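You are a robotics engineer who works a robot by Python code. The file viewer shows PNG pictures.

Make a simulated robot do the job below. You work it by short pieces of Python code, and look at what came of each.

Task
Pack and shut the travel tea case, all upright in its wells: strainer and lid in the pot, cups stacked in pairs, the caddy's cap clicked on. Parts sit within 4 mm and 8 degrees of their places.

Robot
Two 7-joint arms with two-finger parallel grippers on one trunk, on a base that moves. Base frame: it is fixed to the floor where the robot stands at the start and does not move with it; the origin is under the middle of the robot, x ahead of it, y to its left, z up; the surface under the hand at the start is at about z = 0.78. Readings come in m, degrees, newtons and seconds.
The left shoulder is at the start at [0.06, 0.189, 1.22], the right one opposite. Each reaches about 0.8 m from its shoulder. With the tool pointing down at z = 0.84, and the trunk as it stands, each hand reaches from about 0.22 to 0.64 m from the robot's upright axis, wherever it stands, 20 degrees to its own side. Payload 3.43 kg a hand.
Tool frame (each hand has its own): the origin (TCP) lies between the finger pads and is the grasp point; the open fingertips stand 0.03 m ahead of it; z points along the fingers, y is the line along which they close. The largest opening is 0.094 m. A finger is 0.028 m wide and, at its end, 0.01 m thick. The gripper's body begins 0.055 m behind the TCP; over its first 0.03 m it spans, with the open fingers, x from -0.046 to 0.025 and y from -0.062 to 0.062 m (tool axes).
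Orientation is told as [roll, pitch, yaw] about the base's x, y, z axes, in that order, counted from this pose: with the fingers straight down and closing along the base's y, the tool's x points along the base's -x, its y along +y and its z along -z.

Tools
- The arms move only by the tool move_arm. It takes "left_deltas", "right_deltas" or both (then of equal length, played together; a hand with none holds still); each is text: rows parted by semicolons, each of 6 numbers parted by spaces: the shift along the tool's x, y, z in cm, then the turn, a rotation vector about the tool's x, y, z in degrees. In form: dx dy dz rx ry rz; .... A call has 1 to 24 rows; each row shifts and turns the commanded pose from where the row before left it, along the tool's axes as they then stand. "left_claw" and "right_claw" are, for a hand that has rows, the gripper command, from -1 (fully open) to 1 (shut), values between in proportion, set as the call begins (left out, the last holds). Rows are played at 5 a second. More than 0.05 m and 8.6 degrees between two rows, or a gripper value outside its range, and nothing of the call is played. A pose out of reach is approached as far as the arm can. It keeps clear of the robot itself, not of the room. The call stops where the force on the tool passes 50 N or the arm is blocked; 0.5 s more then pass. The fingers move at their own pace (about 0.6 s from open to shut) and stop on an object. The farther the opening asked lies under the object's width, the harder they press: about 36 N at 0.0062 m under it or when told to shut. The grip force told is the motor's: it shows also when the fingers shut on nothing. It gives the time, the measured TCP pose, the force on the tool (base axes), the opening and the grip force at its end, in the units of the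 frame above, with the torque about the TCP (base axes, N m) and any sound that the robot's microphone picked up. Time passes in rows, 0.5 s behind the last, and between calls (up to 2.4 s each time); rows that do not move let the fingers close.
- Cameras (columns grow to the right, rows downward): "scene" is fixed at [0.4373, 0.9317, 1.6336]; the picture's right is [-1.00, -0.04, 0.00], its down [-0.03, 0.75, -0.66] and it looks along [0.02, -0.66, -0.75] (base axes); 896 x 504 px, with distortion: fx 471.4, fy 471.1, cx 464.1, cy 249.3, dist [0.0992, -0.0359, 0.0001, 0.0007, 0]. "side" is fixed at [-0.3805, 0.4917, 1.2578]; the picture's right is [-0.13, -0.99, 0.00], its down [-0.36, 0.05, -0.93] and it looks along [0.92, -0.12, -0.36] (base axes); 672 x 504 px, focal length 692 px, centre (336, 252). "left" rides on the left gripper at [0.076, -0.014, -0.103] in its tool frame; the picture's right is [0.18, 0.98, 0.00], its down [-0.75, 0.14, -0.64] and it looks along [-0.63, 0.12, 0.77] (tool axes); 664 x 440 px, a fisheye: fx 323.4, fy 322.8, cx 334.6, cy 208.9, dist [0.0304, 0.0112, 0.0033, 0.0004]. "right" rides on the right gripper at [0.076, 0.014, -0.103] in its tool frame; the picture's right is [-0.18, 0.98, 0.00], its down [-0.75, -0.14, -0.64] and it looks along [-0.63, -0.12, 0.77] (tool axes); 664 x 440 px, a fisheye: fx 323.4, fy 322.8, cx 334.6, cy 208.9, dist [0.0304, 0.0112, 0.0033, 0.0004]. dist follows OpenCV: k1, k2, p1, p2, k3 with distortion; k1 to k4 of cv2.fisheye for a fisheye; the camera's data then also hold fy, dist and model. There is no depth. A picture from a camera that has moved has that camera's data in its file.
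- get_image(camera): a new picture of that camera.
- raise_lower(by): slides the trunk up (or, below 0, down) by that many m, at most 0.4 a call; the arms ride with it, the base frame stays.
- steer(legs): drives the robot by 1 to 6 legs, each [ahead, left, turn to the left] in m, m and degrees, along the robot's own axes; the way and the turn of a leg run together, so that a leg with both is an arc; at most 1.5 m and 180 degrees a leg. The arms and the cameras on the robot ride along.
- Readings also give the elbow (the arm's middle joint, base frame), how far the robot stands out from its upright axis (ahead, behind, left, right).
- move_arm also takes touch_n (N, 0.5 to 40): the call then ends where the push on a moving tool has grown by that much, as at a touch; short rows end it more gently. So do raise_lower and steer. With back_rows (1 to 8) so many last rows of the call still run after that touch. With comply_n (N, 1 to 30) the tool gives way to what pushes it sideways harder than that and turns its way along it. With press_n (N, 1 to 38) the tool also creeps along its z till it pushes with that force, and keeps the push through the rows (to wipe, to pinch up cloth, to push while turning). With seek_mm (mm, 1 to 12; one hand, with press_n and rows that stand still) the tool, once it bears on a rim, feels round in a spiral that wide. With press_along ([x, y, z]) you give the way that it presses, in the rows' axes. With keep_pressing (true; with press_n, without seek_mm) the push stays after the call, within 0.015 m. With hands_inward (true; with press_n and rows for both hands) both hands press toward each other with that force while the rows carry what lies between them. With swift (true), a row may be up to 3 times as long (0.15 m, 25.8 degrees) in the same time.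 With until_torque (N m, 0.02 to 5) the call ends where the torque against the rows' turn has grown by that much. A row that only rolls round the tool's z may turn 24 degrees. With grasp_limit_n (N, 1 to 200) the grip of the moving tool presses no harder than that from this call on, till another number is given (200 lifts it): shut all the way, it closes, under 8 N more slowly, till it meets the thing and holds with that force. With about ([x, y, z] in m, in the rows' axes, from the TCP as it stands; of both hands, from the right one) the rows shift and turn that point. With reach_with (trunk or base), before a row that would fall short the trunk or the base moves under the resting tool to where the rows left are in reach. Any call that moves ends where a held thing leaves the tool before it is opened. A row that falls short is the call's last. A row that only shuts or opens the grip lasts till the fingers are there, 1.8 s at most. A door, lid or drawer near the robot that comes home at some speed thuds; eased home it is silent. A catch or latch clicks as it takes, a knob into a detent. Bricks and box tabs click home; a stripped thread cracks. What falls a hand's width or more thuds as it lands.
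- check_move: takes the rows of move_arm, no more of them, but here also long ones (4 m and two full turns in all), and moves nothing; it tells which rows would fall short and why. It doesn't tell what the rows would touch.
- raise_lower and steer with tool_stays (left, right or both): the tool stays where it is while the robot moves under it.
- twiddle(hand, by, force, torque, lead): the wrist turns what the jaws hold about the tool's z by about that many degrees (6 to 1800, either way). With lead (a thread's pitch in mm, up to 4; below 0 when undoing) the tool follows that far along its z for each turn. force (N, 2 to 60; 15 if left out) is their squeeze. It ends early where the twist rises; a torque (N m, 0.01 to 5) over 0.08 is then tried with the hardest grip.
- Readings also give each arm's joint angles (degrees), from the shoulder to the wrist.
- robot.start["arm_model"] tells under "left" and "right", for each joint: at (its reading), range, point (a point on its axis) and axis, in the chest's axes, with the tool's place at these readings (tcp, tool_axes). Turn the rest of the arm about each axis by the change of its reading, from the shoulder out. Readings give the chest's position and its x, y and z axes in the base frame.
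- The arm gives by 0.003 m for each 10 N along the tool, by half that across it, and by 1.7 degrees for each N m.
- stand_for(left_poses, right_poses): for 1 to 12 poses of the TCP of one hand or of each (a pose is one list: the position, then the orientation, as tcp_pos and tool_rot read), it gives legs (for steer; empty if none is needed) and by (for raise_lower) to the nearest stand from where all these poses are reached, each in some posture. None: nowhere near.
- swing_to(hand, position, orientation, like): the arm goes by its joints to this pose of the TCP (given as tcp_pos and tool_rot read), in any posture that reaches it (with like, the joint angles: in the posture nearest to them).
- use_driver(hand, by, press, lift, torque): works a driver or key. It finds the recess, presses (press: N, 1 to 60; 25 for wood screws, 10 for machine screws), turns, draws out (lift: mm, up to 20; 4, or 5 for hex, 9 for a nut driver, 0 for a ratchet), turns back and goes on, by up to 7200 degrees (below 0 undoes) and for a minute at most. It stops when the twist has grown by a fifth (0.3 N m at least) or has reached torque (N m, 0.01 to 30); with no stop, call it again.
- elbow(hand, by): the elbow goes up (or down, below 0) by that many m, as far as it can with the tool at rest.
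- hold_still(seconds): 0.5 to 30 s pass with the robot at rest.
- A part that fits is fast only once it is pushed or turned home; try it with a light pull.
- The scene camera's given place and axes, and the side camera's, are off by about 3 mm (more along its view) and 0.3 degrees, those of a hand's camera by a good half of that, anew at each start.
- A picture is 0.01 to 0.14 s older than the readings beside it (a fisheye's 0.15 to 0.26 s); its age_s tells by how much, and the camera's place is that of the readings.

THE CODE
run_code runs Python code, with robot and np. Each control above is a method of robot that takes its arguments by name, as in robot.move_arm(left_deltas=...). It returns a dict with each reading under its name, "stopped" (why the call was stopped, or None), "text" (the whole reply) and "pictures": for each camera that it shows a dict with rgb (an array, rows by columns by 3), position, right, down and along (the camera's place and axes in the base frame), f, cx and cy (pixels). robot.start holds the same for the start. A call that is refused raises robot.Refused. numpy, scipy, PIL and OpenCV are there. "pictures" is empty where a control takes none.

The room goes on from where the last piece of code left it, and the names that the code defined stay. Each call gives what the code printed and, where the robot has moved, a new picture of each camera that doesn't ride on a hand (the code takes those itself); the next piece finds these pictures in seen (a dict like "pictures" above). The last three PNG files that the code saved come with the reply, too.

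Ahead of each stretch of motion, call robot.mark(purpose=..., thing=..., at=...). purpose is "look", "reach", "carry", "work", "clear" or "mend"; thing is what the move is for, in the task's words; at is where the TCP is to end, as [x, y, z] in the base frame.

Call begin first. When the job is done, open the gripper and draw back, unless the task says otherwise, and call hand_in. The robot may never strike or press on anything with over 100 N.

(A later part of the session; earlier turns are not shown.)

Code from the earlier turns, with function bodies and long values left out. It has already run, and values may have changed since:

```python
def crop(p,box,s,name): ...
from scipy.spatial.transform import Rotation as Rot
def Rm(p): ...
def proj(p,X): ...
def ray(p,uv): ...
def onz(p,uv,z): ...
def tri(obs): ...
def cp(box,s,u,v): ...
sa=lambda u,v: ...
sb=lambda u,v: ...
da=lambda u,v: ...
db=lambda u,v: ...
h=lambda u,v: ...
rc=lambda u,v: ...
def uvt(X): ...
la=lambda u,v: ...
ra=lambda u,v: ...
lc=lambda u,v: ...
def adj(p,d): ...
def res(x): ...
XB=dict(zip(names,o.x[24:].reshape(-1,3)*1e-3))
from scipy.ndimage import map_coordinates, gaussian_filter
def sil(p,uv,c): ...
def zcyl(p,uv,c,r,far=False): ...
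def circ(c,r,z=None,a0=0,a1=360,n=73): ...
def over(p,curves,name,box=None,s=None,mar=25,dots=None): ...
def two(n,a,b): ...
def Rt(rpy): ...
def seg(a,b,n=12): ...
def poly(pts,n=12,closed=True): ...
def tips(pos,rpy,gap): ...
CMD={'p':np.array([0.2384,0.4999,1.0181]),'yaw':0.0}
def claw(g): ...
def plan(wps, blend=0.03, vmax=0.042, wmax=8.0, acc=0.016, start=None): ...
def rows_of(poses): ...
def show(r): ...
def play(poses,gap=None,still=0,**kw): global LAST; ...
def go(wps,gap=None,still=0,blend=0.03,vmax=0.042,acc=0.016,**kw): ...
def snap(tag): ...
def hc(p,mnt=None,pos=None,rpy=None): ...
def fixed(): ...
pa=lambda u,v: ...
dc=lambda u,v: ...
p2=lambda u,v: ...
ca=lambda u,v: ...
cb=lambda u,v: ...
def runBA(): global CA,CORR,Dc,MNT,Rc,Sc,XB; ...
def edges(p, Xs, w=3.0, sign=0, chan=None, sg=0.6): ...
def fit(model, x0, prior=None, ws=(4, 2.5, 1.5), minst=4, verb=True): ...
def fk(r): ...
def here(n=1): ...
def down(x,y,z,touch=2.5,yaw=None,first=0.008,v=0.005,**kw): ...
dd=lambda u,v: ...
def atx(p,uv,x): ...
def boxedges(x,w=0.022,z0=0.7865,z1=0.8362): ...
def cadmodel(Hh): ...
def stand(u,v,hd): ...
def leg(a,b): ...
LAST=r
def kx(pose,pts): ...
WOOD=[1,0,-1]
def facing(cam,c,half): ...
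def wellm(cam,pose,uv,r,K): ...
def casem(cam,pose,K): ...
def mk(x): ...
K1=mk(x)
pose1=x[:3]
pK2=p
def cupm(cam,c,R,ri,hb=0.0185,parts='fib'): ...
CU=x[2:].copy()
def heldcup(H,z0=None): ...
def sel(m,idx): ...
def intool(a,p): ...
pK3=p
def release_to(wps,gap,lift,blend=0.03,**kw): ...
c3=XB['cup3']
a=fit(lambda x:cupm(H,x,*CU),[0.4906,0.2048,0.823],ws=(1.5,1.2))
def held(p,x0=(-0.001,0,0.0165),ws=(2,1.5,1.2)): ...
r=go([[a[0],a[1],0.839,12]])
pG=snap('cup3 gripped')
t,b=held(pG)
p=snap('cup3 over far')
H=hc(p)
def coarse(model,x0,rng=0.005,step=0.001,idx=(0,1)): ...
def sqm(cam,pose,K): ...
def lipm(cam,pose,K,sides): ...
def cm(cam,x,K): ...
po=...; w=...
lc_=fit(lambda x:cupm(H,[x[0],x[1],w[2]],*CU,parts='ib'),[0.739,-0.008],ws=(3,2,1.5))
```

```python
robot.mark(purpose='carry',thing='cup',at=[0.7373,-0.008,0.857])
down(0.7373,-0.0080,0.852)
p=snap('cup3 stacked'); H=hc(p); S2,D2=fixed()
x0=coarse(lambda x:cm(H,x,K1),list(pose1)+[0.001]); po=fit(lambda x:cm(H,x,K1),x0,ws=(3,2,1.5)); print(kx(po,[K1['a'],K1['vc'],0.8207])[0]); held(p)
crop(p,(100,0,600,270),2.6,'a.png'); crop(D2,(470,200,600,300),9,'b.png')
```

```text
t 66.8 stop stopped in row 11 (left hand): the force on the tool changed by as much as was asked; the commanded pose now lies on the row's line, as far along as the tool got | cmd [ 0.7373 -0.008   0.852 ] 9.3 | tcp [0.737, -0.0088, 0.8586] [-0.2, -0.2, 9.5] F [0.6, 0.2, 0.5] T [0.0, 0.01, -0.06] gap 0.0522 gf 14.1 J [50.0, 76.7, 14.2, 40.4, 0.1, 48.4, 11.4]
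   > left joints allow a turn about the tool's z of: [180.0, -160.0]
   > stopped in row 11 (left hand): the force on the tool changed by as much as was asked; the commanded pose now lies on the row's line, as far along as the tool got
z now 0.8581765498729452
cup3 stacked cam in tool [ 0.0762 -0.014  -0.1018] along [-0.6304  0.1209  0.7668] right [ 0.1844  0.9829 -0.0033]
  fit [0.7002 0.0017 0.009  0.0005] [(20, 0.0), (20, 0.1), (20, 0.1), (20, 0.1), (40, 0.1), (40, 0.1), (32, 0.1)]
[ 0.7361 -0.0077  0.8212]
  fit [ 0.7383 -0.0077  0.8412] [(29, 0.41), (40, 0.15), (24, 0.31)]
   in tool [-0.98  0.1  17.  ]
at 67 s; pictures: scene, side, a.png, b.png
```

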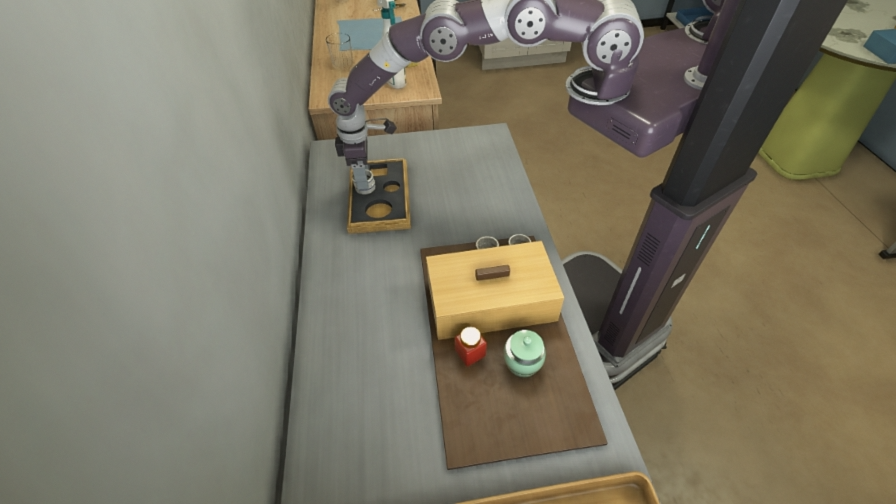

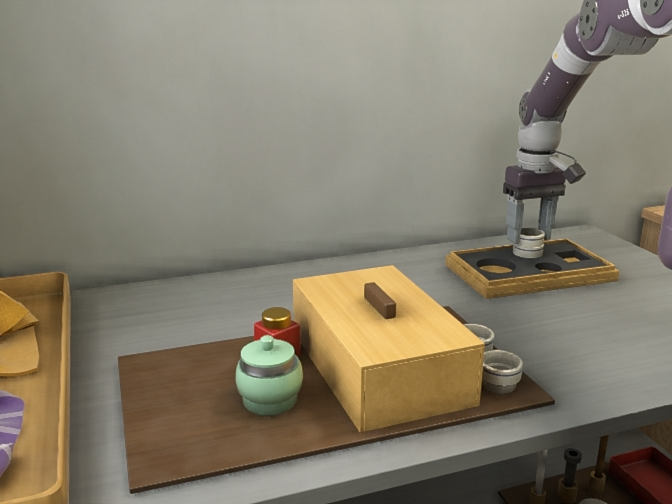

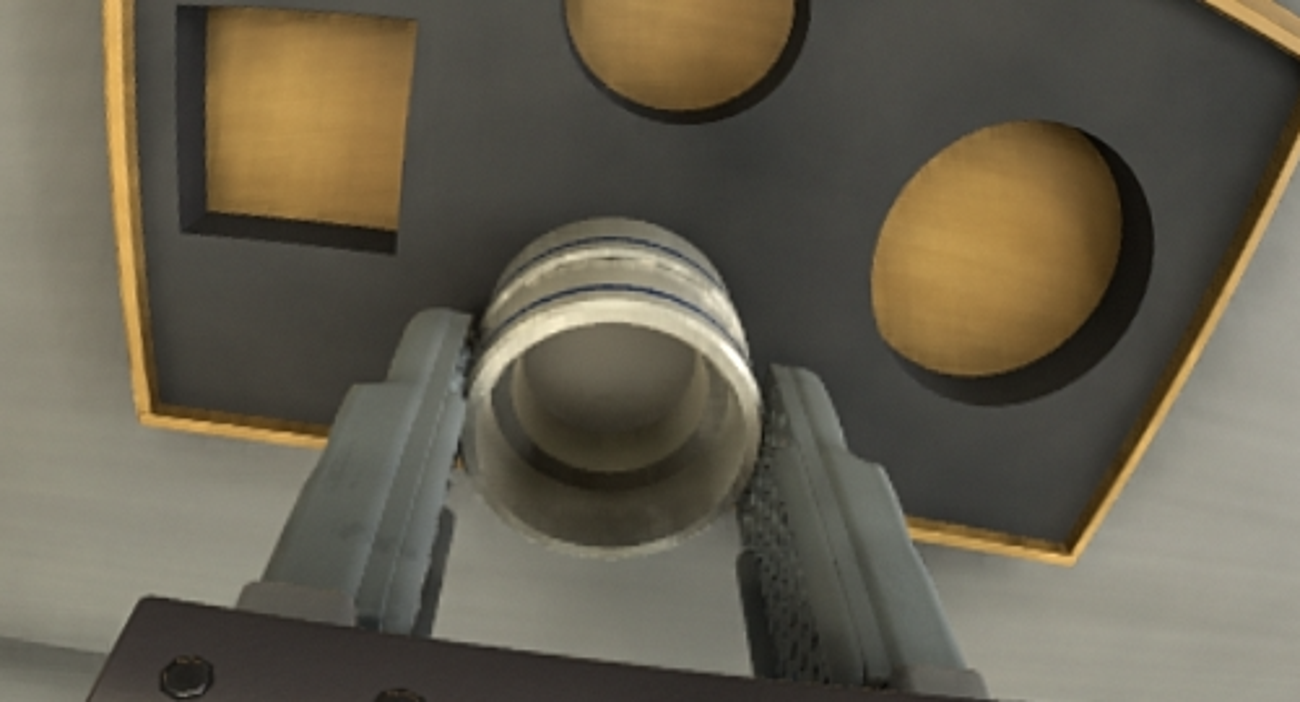

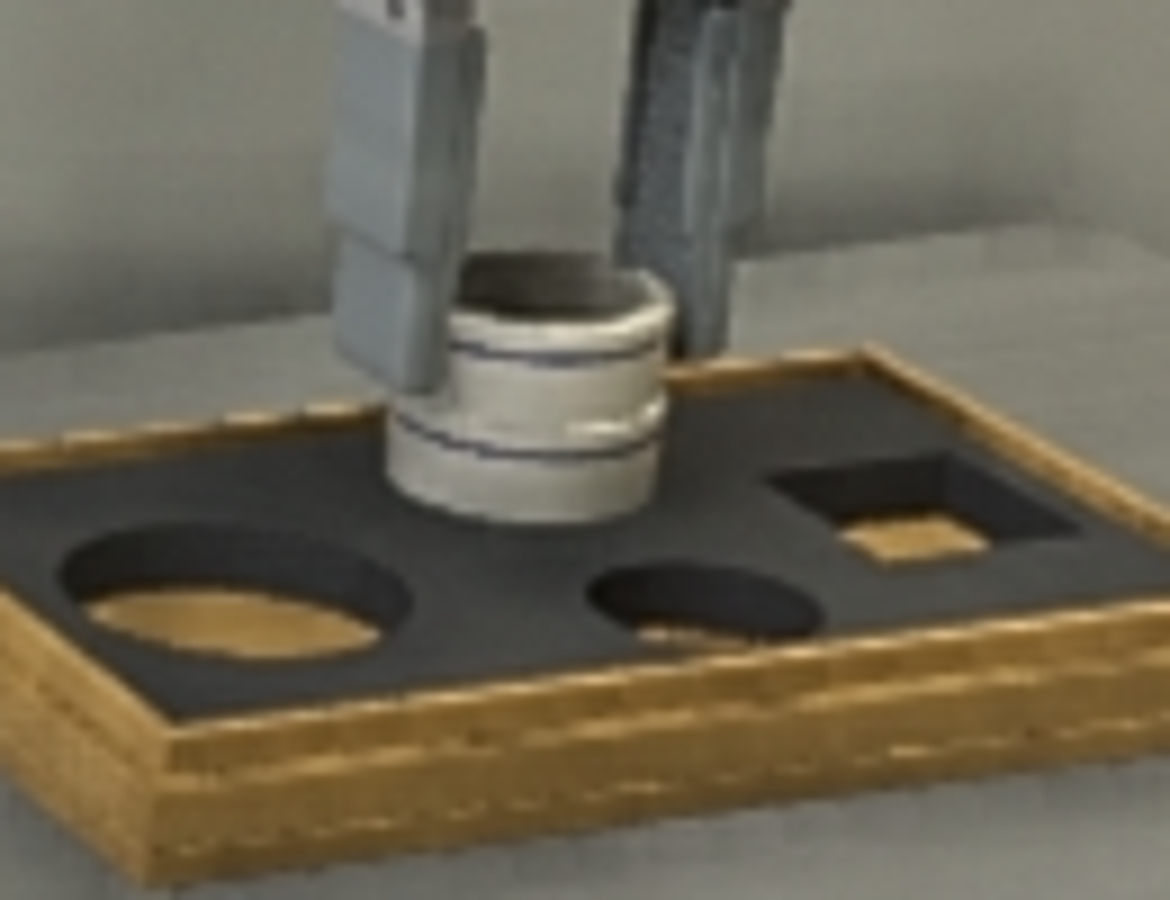

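```python
c2=XB['cup2']
robot.mark(purpose='reach',thing='cup',at=[c2[0],c2[1],0.839])
release_to([[c2[0]+.0006,c2[1]-.002,0.915,12.4],[c2[0]+.0006,c2[1]-.001,0.875,12.4]],0.064,0.905,blend=0.025)
p=snap('over cup2'); H=hc(p); S2,D2=fixed()
def findcup(H,c):
    best=None
    for z in (0.819,0.821,0.823,0.825):
        x0=coarse(lambda x:cupm(H,x,*CU),[c[0],c[1],z],rng=0.003,step=0.0005)
        E=[edges(m[0],m[1],0.7) for m in cupm(H,x0,*CU)]; s=sum(e[2].sum() for e in E)
        if best is None or s>best[0]: best=(s,x0)
    return fit(lambda x:cupm(H,x,*CU),best[1],ws=(1.5,1.2))
a=findcup(H,c2); pcv2=p
over(H,[m[1] for m in cupm(H,a,*CU)]+[circ(XB['cup1'],0.0265),poly([XB[k] for k in ('cvNL','cvFL','cvFR','cvNR')],60)],'a.png',box=(150,0,664,270),s=2.6)
crop(D2,(470,200,600,300),9,'b.png')
```

```text
t 70.6 stop None | cmd [0.415  0.1958 0.875 ] 12.4 | tcp [0.4164, 0.1962, 0.8765] [0.1, 0.0, 12.4] F [-0.5, -0.2, 0.1] T [0.02, 0.0, -0.02] gap 0.0642 gf 0.1 J [92.1, 29.3, 50.6, 97.4, -1.2, 2.7, -26.4]
   > left joints allow a turn about the tool's z of: [300.0, -360.0]
over cup2 cam in tool [ 0.0761 -0.0139 -0.1028] along [-0.6307  0.1193  0.7667] right [ 0.1858  0.9825 -0.0002]
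  fit [0.4124 0.199  0.8197] [(40, 0.18), (40, 0.11), (40, 0.21)]
a.png box (150, 0, 664, 270) s 2.6
at 71 s; pictures: scene, side, a.png, b.png
```

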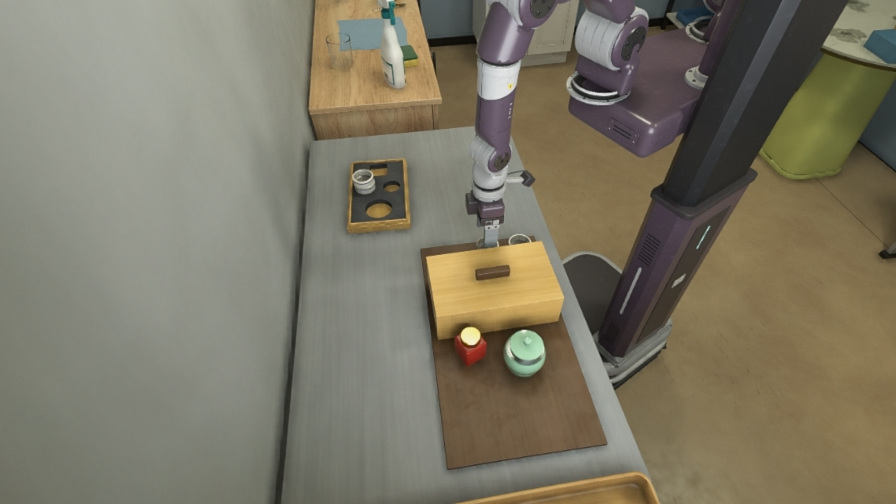

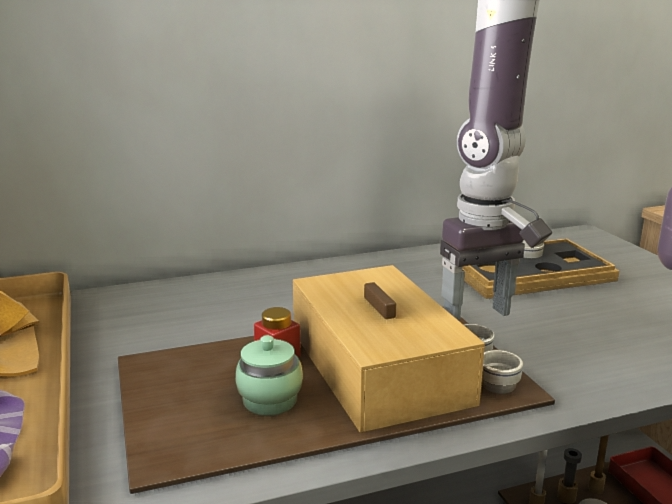

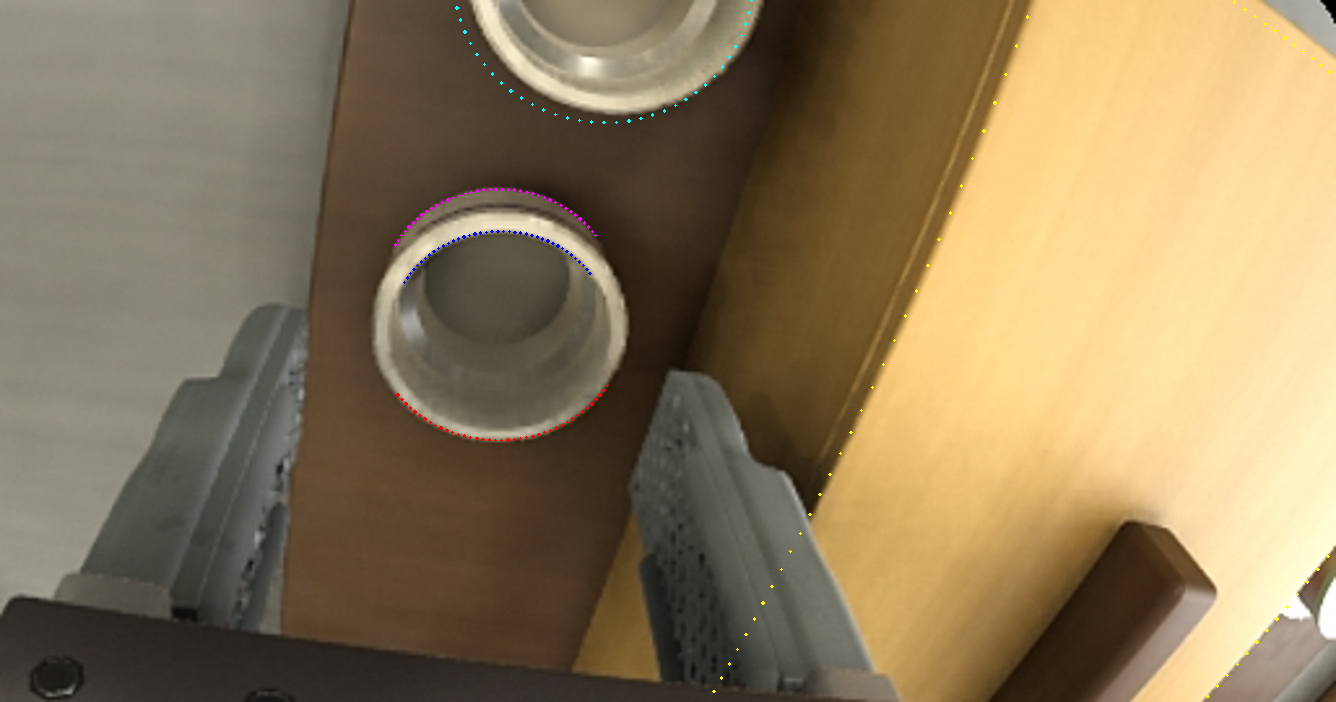

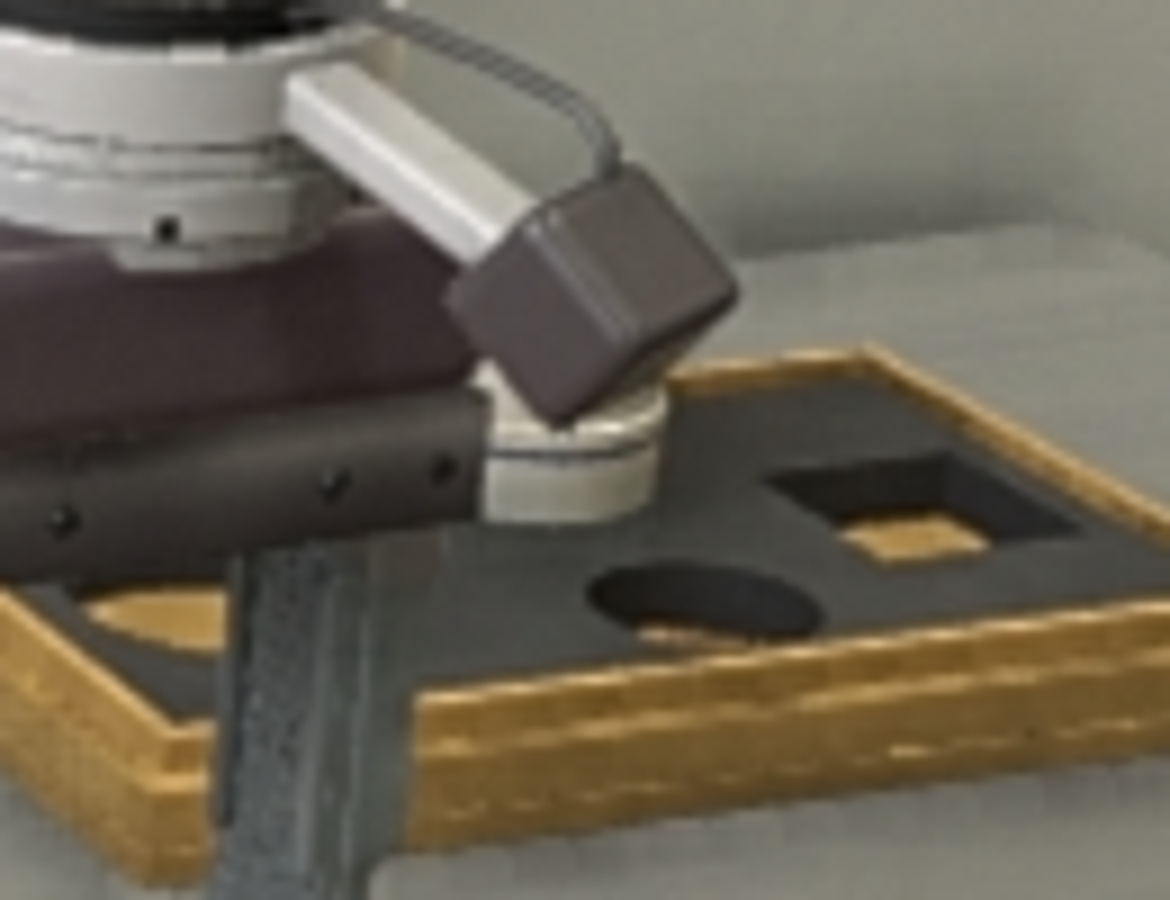

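```python
r=go([[0.4135,0.198,0.865,12.4],[0.4135,0.198,0.838,12.4]],blend=0.004,acc=0.01); assert not r['stopped']
wn=kx([0.701,0.0008,0.0092],[-K1['a'],K1['vc'],0])[0]; print(wn)
robot.mark(purpose='carry',thing='cup',at=[wn[0],wn[1],0.839])
play(here(4),gap=0,grasp_limit_n=15)
pG=snap('cup2 gripped'); t,b=held(pG); over(hc(pG),[m[1] for m in cupm(hc(pG),b,*CU)],'a.png',box=(270,90,400,225),s=6)
assert 0.047<LAST['left_finger_gap']<0.056
tg=wn-Rt([0,0,9.3])@t
go([[0.4135,0.198,0.905,12.4],[tg[0],tg[1],0.915,9.3],[tg[0],tg[1],0.878,9.3]],blend=[0.03,0.025],acc=0.012,still=3)
p=snap('cup2 over near'); H=hc(p); S2,D2=fixed()
def cm2(cam,x,K): return sqm(cam,x,K)+sel(wellm(cam,x,(0,K['vp']),K['rp'],K),[0,2])+sel(wellm(cam,x,(-K['a'],K['vc']),K['rc'],K),[0])
x0=coarse(lambda x:cm2(H,x,K1),[0.701,0.0008,0.0092,0.0005]); po=fit(lambda x:cm2(H,x,K1),x0,ws=(3,2,1.5)); w=kx(po,[-K1['a'],K1['vc'],0.8009])[0]; print('near',w,'target',w-Rt([0,0,9.3])@t)
over(H,[m[1] for m in cm2(H,po,K1)+cupm(H,CMD['p']+Rt([0,0,9.3])@t,*CU)],'b.png',box=(100,0,600,270),s=2.6)
```

```text
t 71.7 stop None | cmd [0.4135 0.198  0.838 ] 12.4 | tcp [0.4136, 0.201, 0.8386] [0.0, 0.0, 12.4] F [-0.7, -1.0, 0.1] T [0.06, 0.01, 0.0] gap 0.0642 gf 0.1 J [93.1, 29.6, 63.8, 82.7, -0.4, 3.9, -28.3]
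   > left joints allow a turn about the tool's z of: [300.0, -360.0]
[ 0.6698 -0.0194  0.    ]
t 73.3 stop None | cmd [0.4135 0.198  0.838 ] 12.4 | tcp [0.4141, 0.2014, 0.839] [0.1, 0.3, 12.4] F [0.0, 0.0, 0.2] T [0.02, 0.0, 0.04] gap 0.0523 gf 12.6 J [93.2, 29.5, 63.7, 82.8, -0.8, 4.1, -28.0]
   > left joints allow a turn about the tool's z of: [300.0, -360.0]
cup2 gripped cam in tool [ 0.0775 -0.0141 -0.1003] along [-0.6338  0.118   0.7645] right [0.1848 0.9828 0.0015]
  fit [0.4141 0.1981 0.8216] [(40, 0.2), (40, 0.18), (38, 0.42)]
   in tool [-0.61 -0.05 16.43]
a.png box (270, 90, 400, 225) s 6
t 77.4 stop None | cmd [ 0.6692 -0.0194  0.878 ] 9.3 | tcp [0.6689, -0.0203, 0.8788] [0.3, 0.0, 9.5] F [0.5, 0.3, -0.4] T [-0.02, 0.02, -0.01] gap 0.0523 gf 13.3 J [48.1, 52.1, 36.7, 55.2, -0.5, 35.9, 13.7]
   > left joints allow a turn about the tool's z of: [180.0, -160.0]
cup2 over near cam in tool [ 0.0759 -0.0138 -0.1015] along [-0.6312  0.1185  0.7665] right [ 0.1833  0.9831 -0.0011]
  fit [0.7012 0.0024 0.0093 0.0011] [(11, 0.19), (20, 0.1), (0, None), (20, 0.2), (23, 0.1), (21, 0.3), (40, 0.4)]
near [ 0.67   -0.0178  0.802 ] target [ 0.6694 -0.0179  0.8184]
b.png box (100, 0, 600, 270) s 2.6
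at 77 s; pictures: scene, side, a.png, b.png
```

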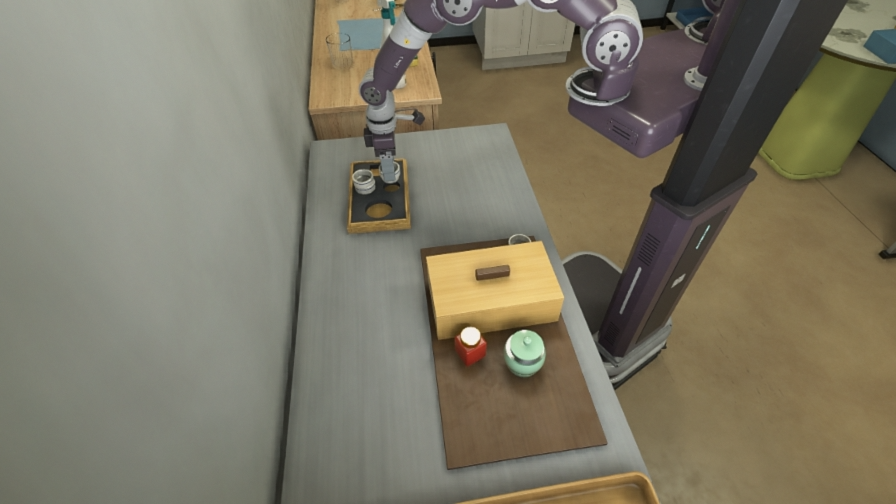

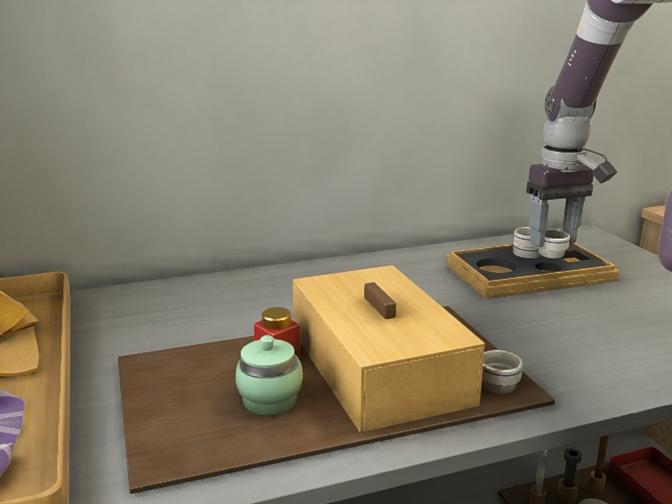

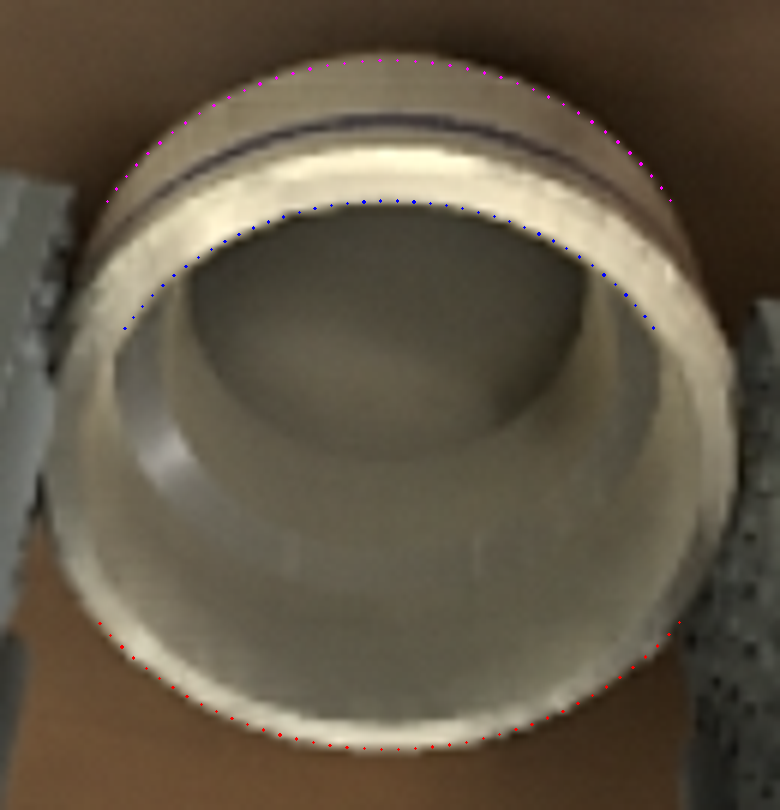

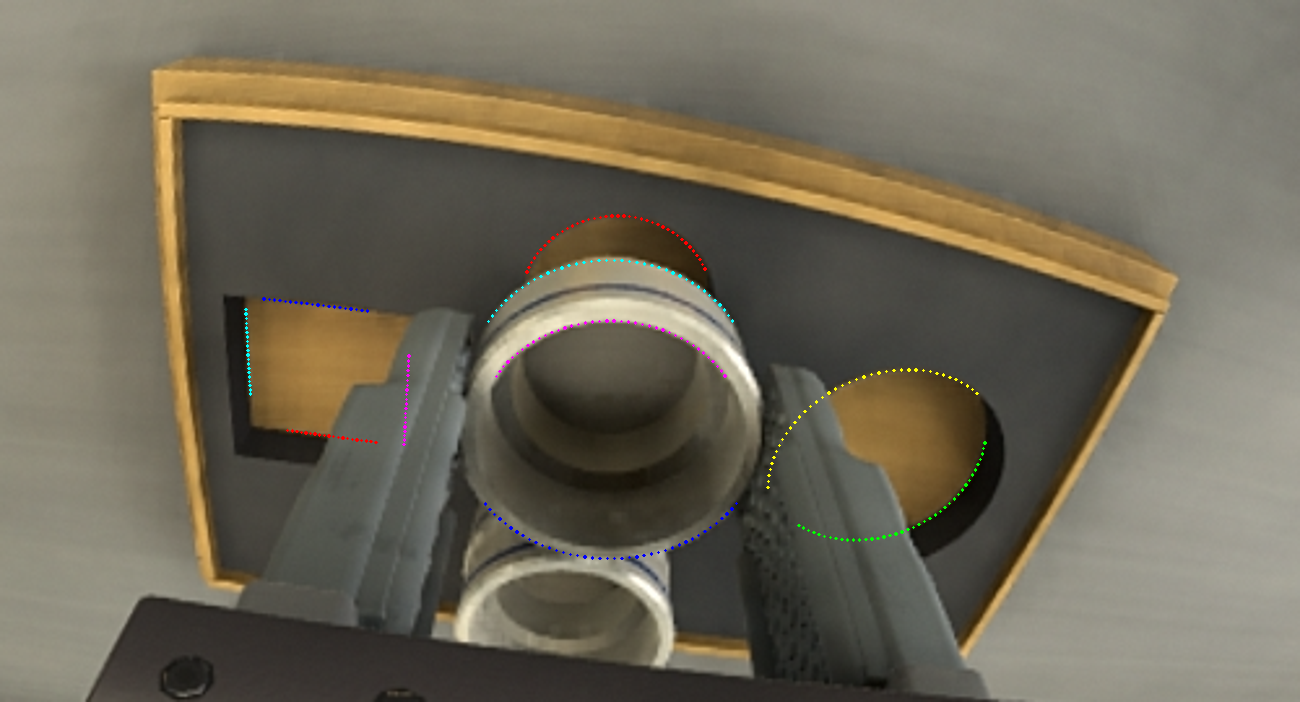

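```python
pK4=p; po4=po
robot.mark(purpose='carry',thing='cup',at=[0.6693,-0.0184,0.838])
down(0.6693,-0.0184,0.834)
p=snap('cup2 in well'); H=hc(p); S2,D2=fixed(); pK5=p
def cm3(cam,x,K): return sel(sqm(cam,x,K),[0,1,3])+sel(wellm(cam,x,(0,K['vp']),K['rp'],K),[0,2])
x0=coarse(lambda x:cm3(H,x,K1),po4); po=fit(lambda x:cm3(H,x,K1),x0,ws=(3,2,1.5)); po5=po; print(kx(po,[-K1['a'],K1['vc'],0.8207])[0]); held(p)
crop(p,(0,0,664,270),2,'a.png'); crop(D2,(470,200,600,300),9,'b.png')
```

```text
t 79.5 stop stopped in row 8 (left hand): the force on the tool changed by as much as was asked; the commanded pose now lies on the row's line, as far along as the tool got | cmd [ 0.6693 -0.0184  0.834 ] 9.3 | tcp [0.6696, -0.0174, 0.8503] [0.3, 0.0, 9.5] F [1.1, -0.7, -1.2] T [0.02, 0.01, -0.02] gap 0.0523 gf 12.1 J [48.4, 57.2, 36.0, 52.2, -0.5, 34.5, 13.4]
   > left joints allow a turn about the tool's z of: [180.0, -160.0]
   > stopped in row 8 (left hand): the force on the tool changed by as much as was asked; the commanded pose now lies on the row's line, as far along as the tool got
z now 0.8494480136741408
cup2 in well cam in tool [ 0.0766 -0.015  -0.1008] along [-0.6298  0.1176  0.7677] right [ 0.1823  0.9832 -0.0009]
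  fit [0.7003 0.     0.0093 0.0001] [(12, 0.09), (20, 0.11), (20, 0.0), (23, 0.21), (20, 0.19)]
[ 0.6691 -0.0202  0.8208]
  fit [ 0.6698 -0.0184  0.8333] [(38, 0.2), (40, 0.1), (38, 0.41)]
   in tool [-0.5  -0.05 16.19]
at 80 s; pictures: scene, side, a.png, b.png
```

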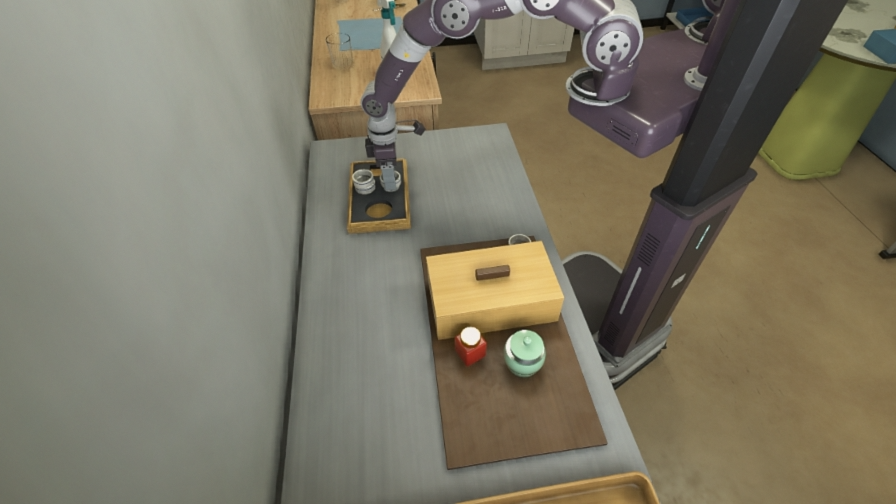

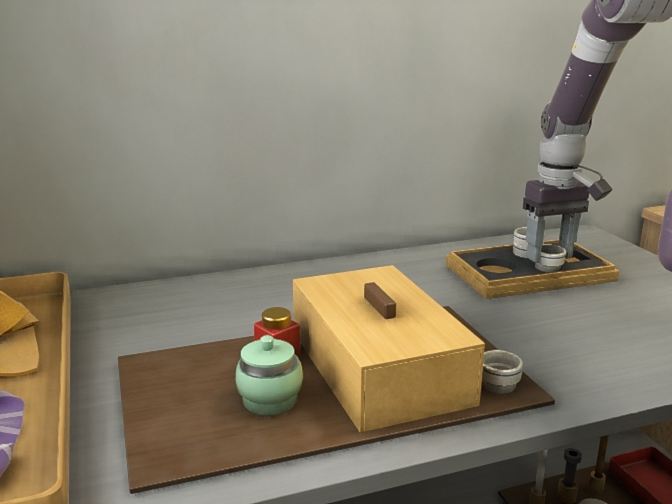

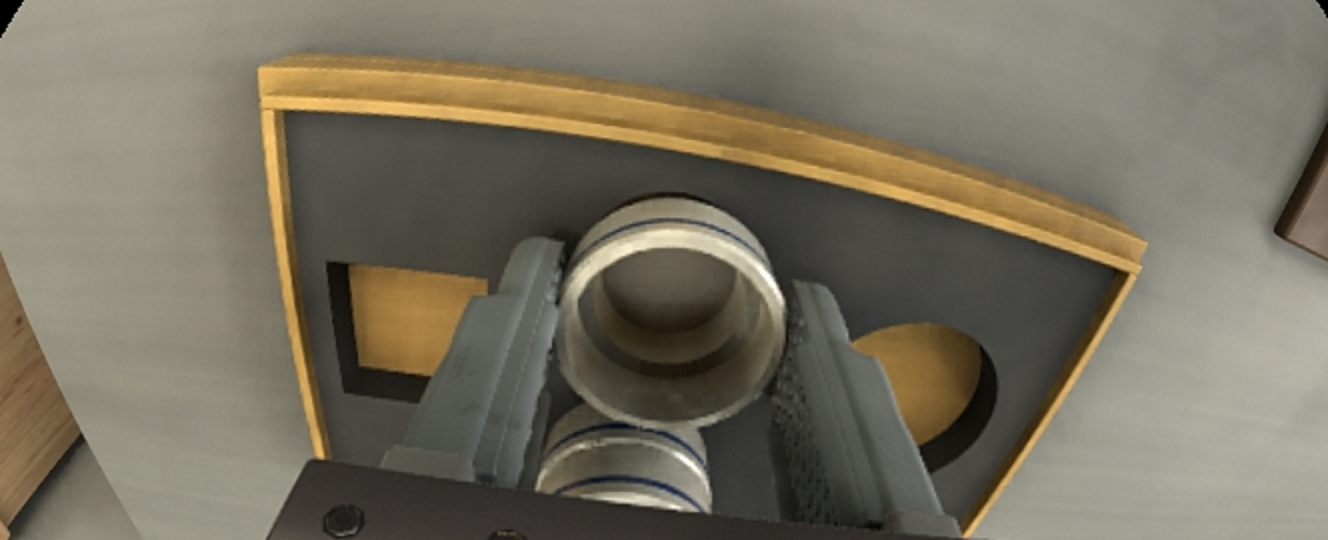

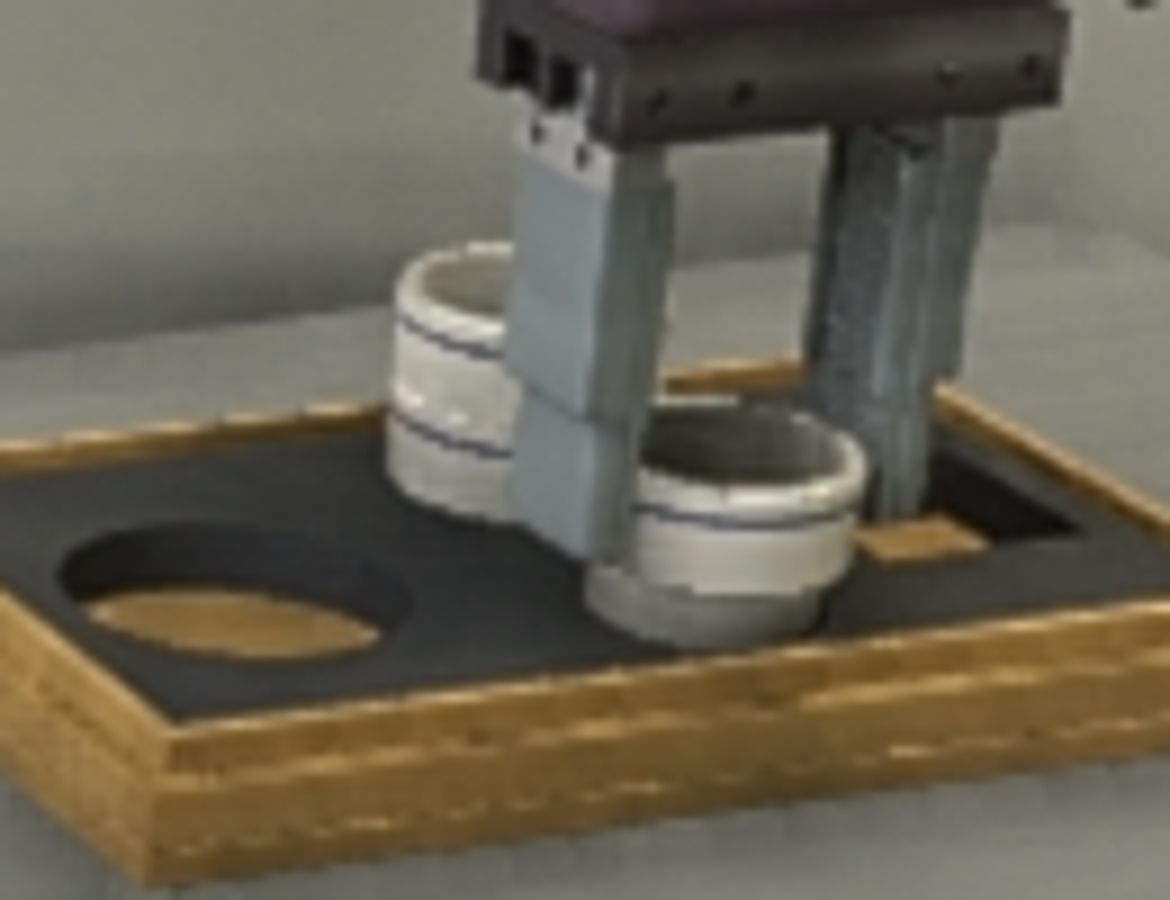

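```python
robot.mark(purpose='carry',thing='cup',at=[0.6688,-0.0199,0.838])
down(0.6688,-0.0199,0.834,first=0.001,v=0.002)
p=snap('cup2 in well'); H=hc(p); S2,D2=fixed(); pK6=p
x0=coarse(lambda x:cm3(H,x,K1),po5); po=fit(lambda x:cm3(H,x,K1),x0,ws=(3,2,1.5)); po6=po; print(kx(po,[-K1['a'],K1['vc'],0.8207])[0]); held(p)
crop(p,(0,0,664,270),2,'a.png'); crop(D2,(470,200,600,300),9,'b.png')
```

```text
t 80.8 stop stopped in row 4 (left hand): the force on the tool changed by as much as was asked; the commanded pose now lies on the row's line, as far along as the tool got | cmd [ 0.6688 -0.0199  0.834 ] 9.3 | tcp [0.6668, -0.02, 0.85] [0.3, -0.2, 9.4] F [1.5, 1.1, -0.5] T [0.02, -0.07, -0.02] gap 0.0523 gf 12.4 J [48.1, 56.8, 36.4, 52.6, -0.7, 34.0, 13.8]
   > left joints allow a turn about the tool's z of: [180.0, -160.0]
   > stopped in row 4 (left hand): the force on the tool changed by as much as was asked; the commanded pose now lies on the row's line, as far along as the tool got
z now 0.849139962809181
cup2 in well cam in tool [ 0.075  -0.0148 -0.1013] along [-0.6309  0.1181  0.7668] right [0.1846 0.9828 0.0006]
  fit [0.7011 0.0001 0.0093 0.    ] [(11, 0.1), (20, 0.1), (20, 0.1), (23, 0.2), (19, 0.2)]
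[ 0.67   -0.0201  0.8207]
  fit [ 0.6693 -0.0199  0.8329] [(34, 0.31), (40, 0.15), (40, 0.4)]
   in tool [-0.53 -0.04 16.26]
at 81 s; pictures: scene, side, a.png, b.png
```

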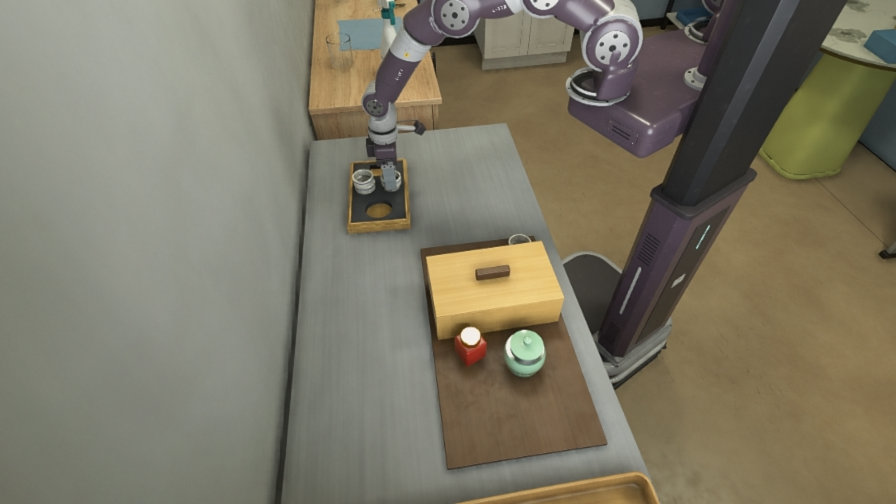

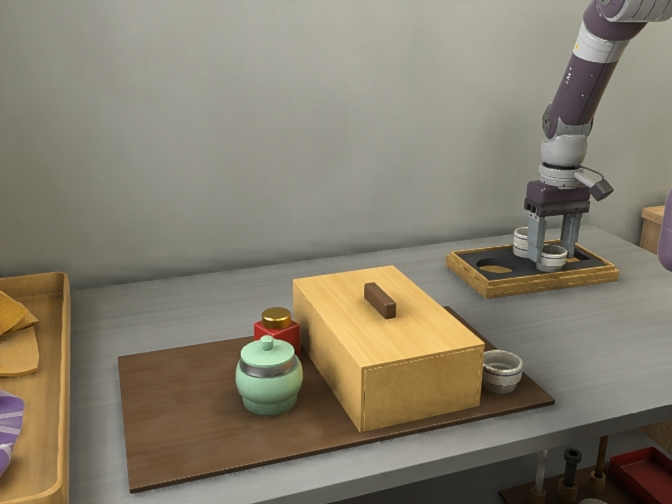

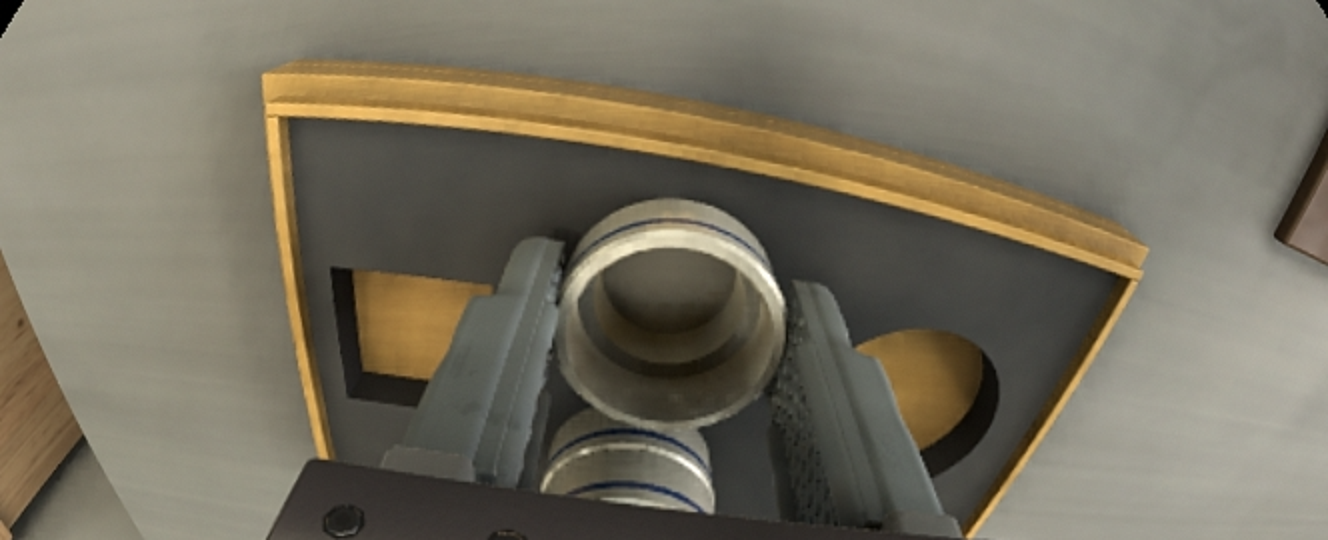

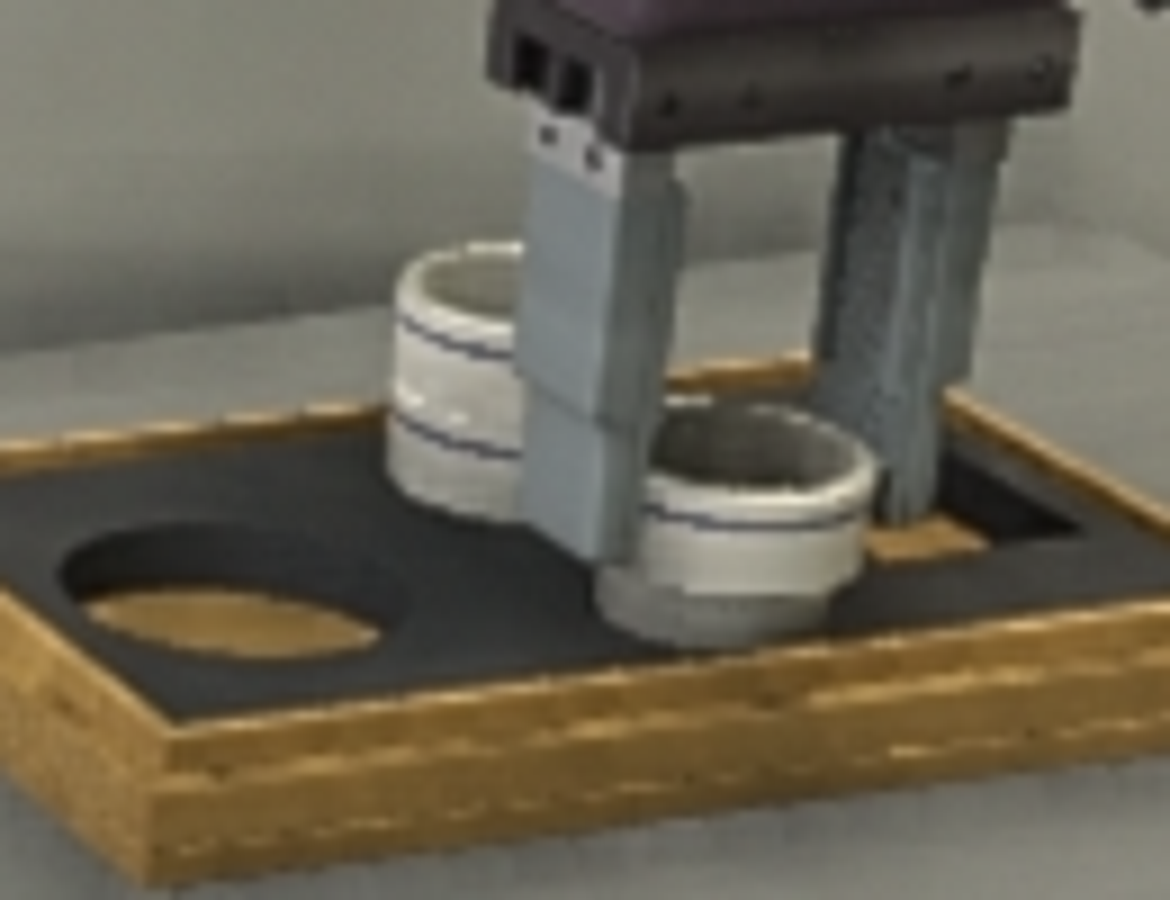

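```python
robot.mark(purpose='carry',thing='cup',at=[0.6694,-0.0193,0.838])
down(0.6694,-0.0193,0.834,first=0.0007,v=0.002,touch=5)
p=snap('cup2 in well'); H=hc(p); S2,D2=fixed(); pK7=p
x0=coarse(lambda x:cm3(H,x,K1),po5); po=fit(lambda x:cm3(H,x,K1),x0,ws=(3,2,1.5)); po7=po; print(kx(po,[-K1['a'],K1['vc'],0.8207])[0]); held(p)
crop(p,(0,0,664,270),2,'a.png'); crop(D2,(470,200,600,300),9,'b.png')
```

```text
t 82.8 stop stopped in row 8 (left hand): the force on the tool changed by as much as was asked; the commanded pose now lies on the row's line, as far along as the tool got | cmd [ 0.6694 -0.0193  0.834 ] 9.3 | tcp [0.6679, -0.0191, 0.8386] [0.3, 0.0, 9.3] F [0.0, 0.4, 2.3] T [-0.04, -0.04, 0.02] gap 0.0523 gf 12.5 J [48.2, 59.3, 35.7, 51.0, -0.5, 34.0, 13.6]
   > left joints allow a turn about the tool's z of: [180.0, -160.0]
   > stopped in row 8 (left hand): the force on the tool changed by as much as was asked; the commanded pose now lies on the row's line, as far along as the tool got
z now 0.8381473549163146
cup2 in well cam in tool [ 0.0762 -0.015  -0.102 ] along [-0.6321  0.1201  0.7655] right [ 0.1863  0.9824 -0.0004]
  fit [0.7016 0.0006 0.0093 0.0007] [(12, 0.25), (20, 0.11), (20, 0.01), (20, 0.2), (19, 0.1)]
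[ 0.6704 -0.0197  0.8214]
  fit [ 0.6699 -0.0193  0.8219] [(40, 0.31), (40, 0.15), (40, 0.31)]
   in tool [-0.51 -0.05 16.2 ]
at 83 s; pictures: scene, side, a.png, b.png
```

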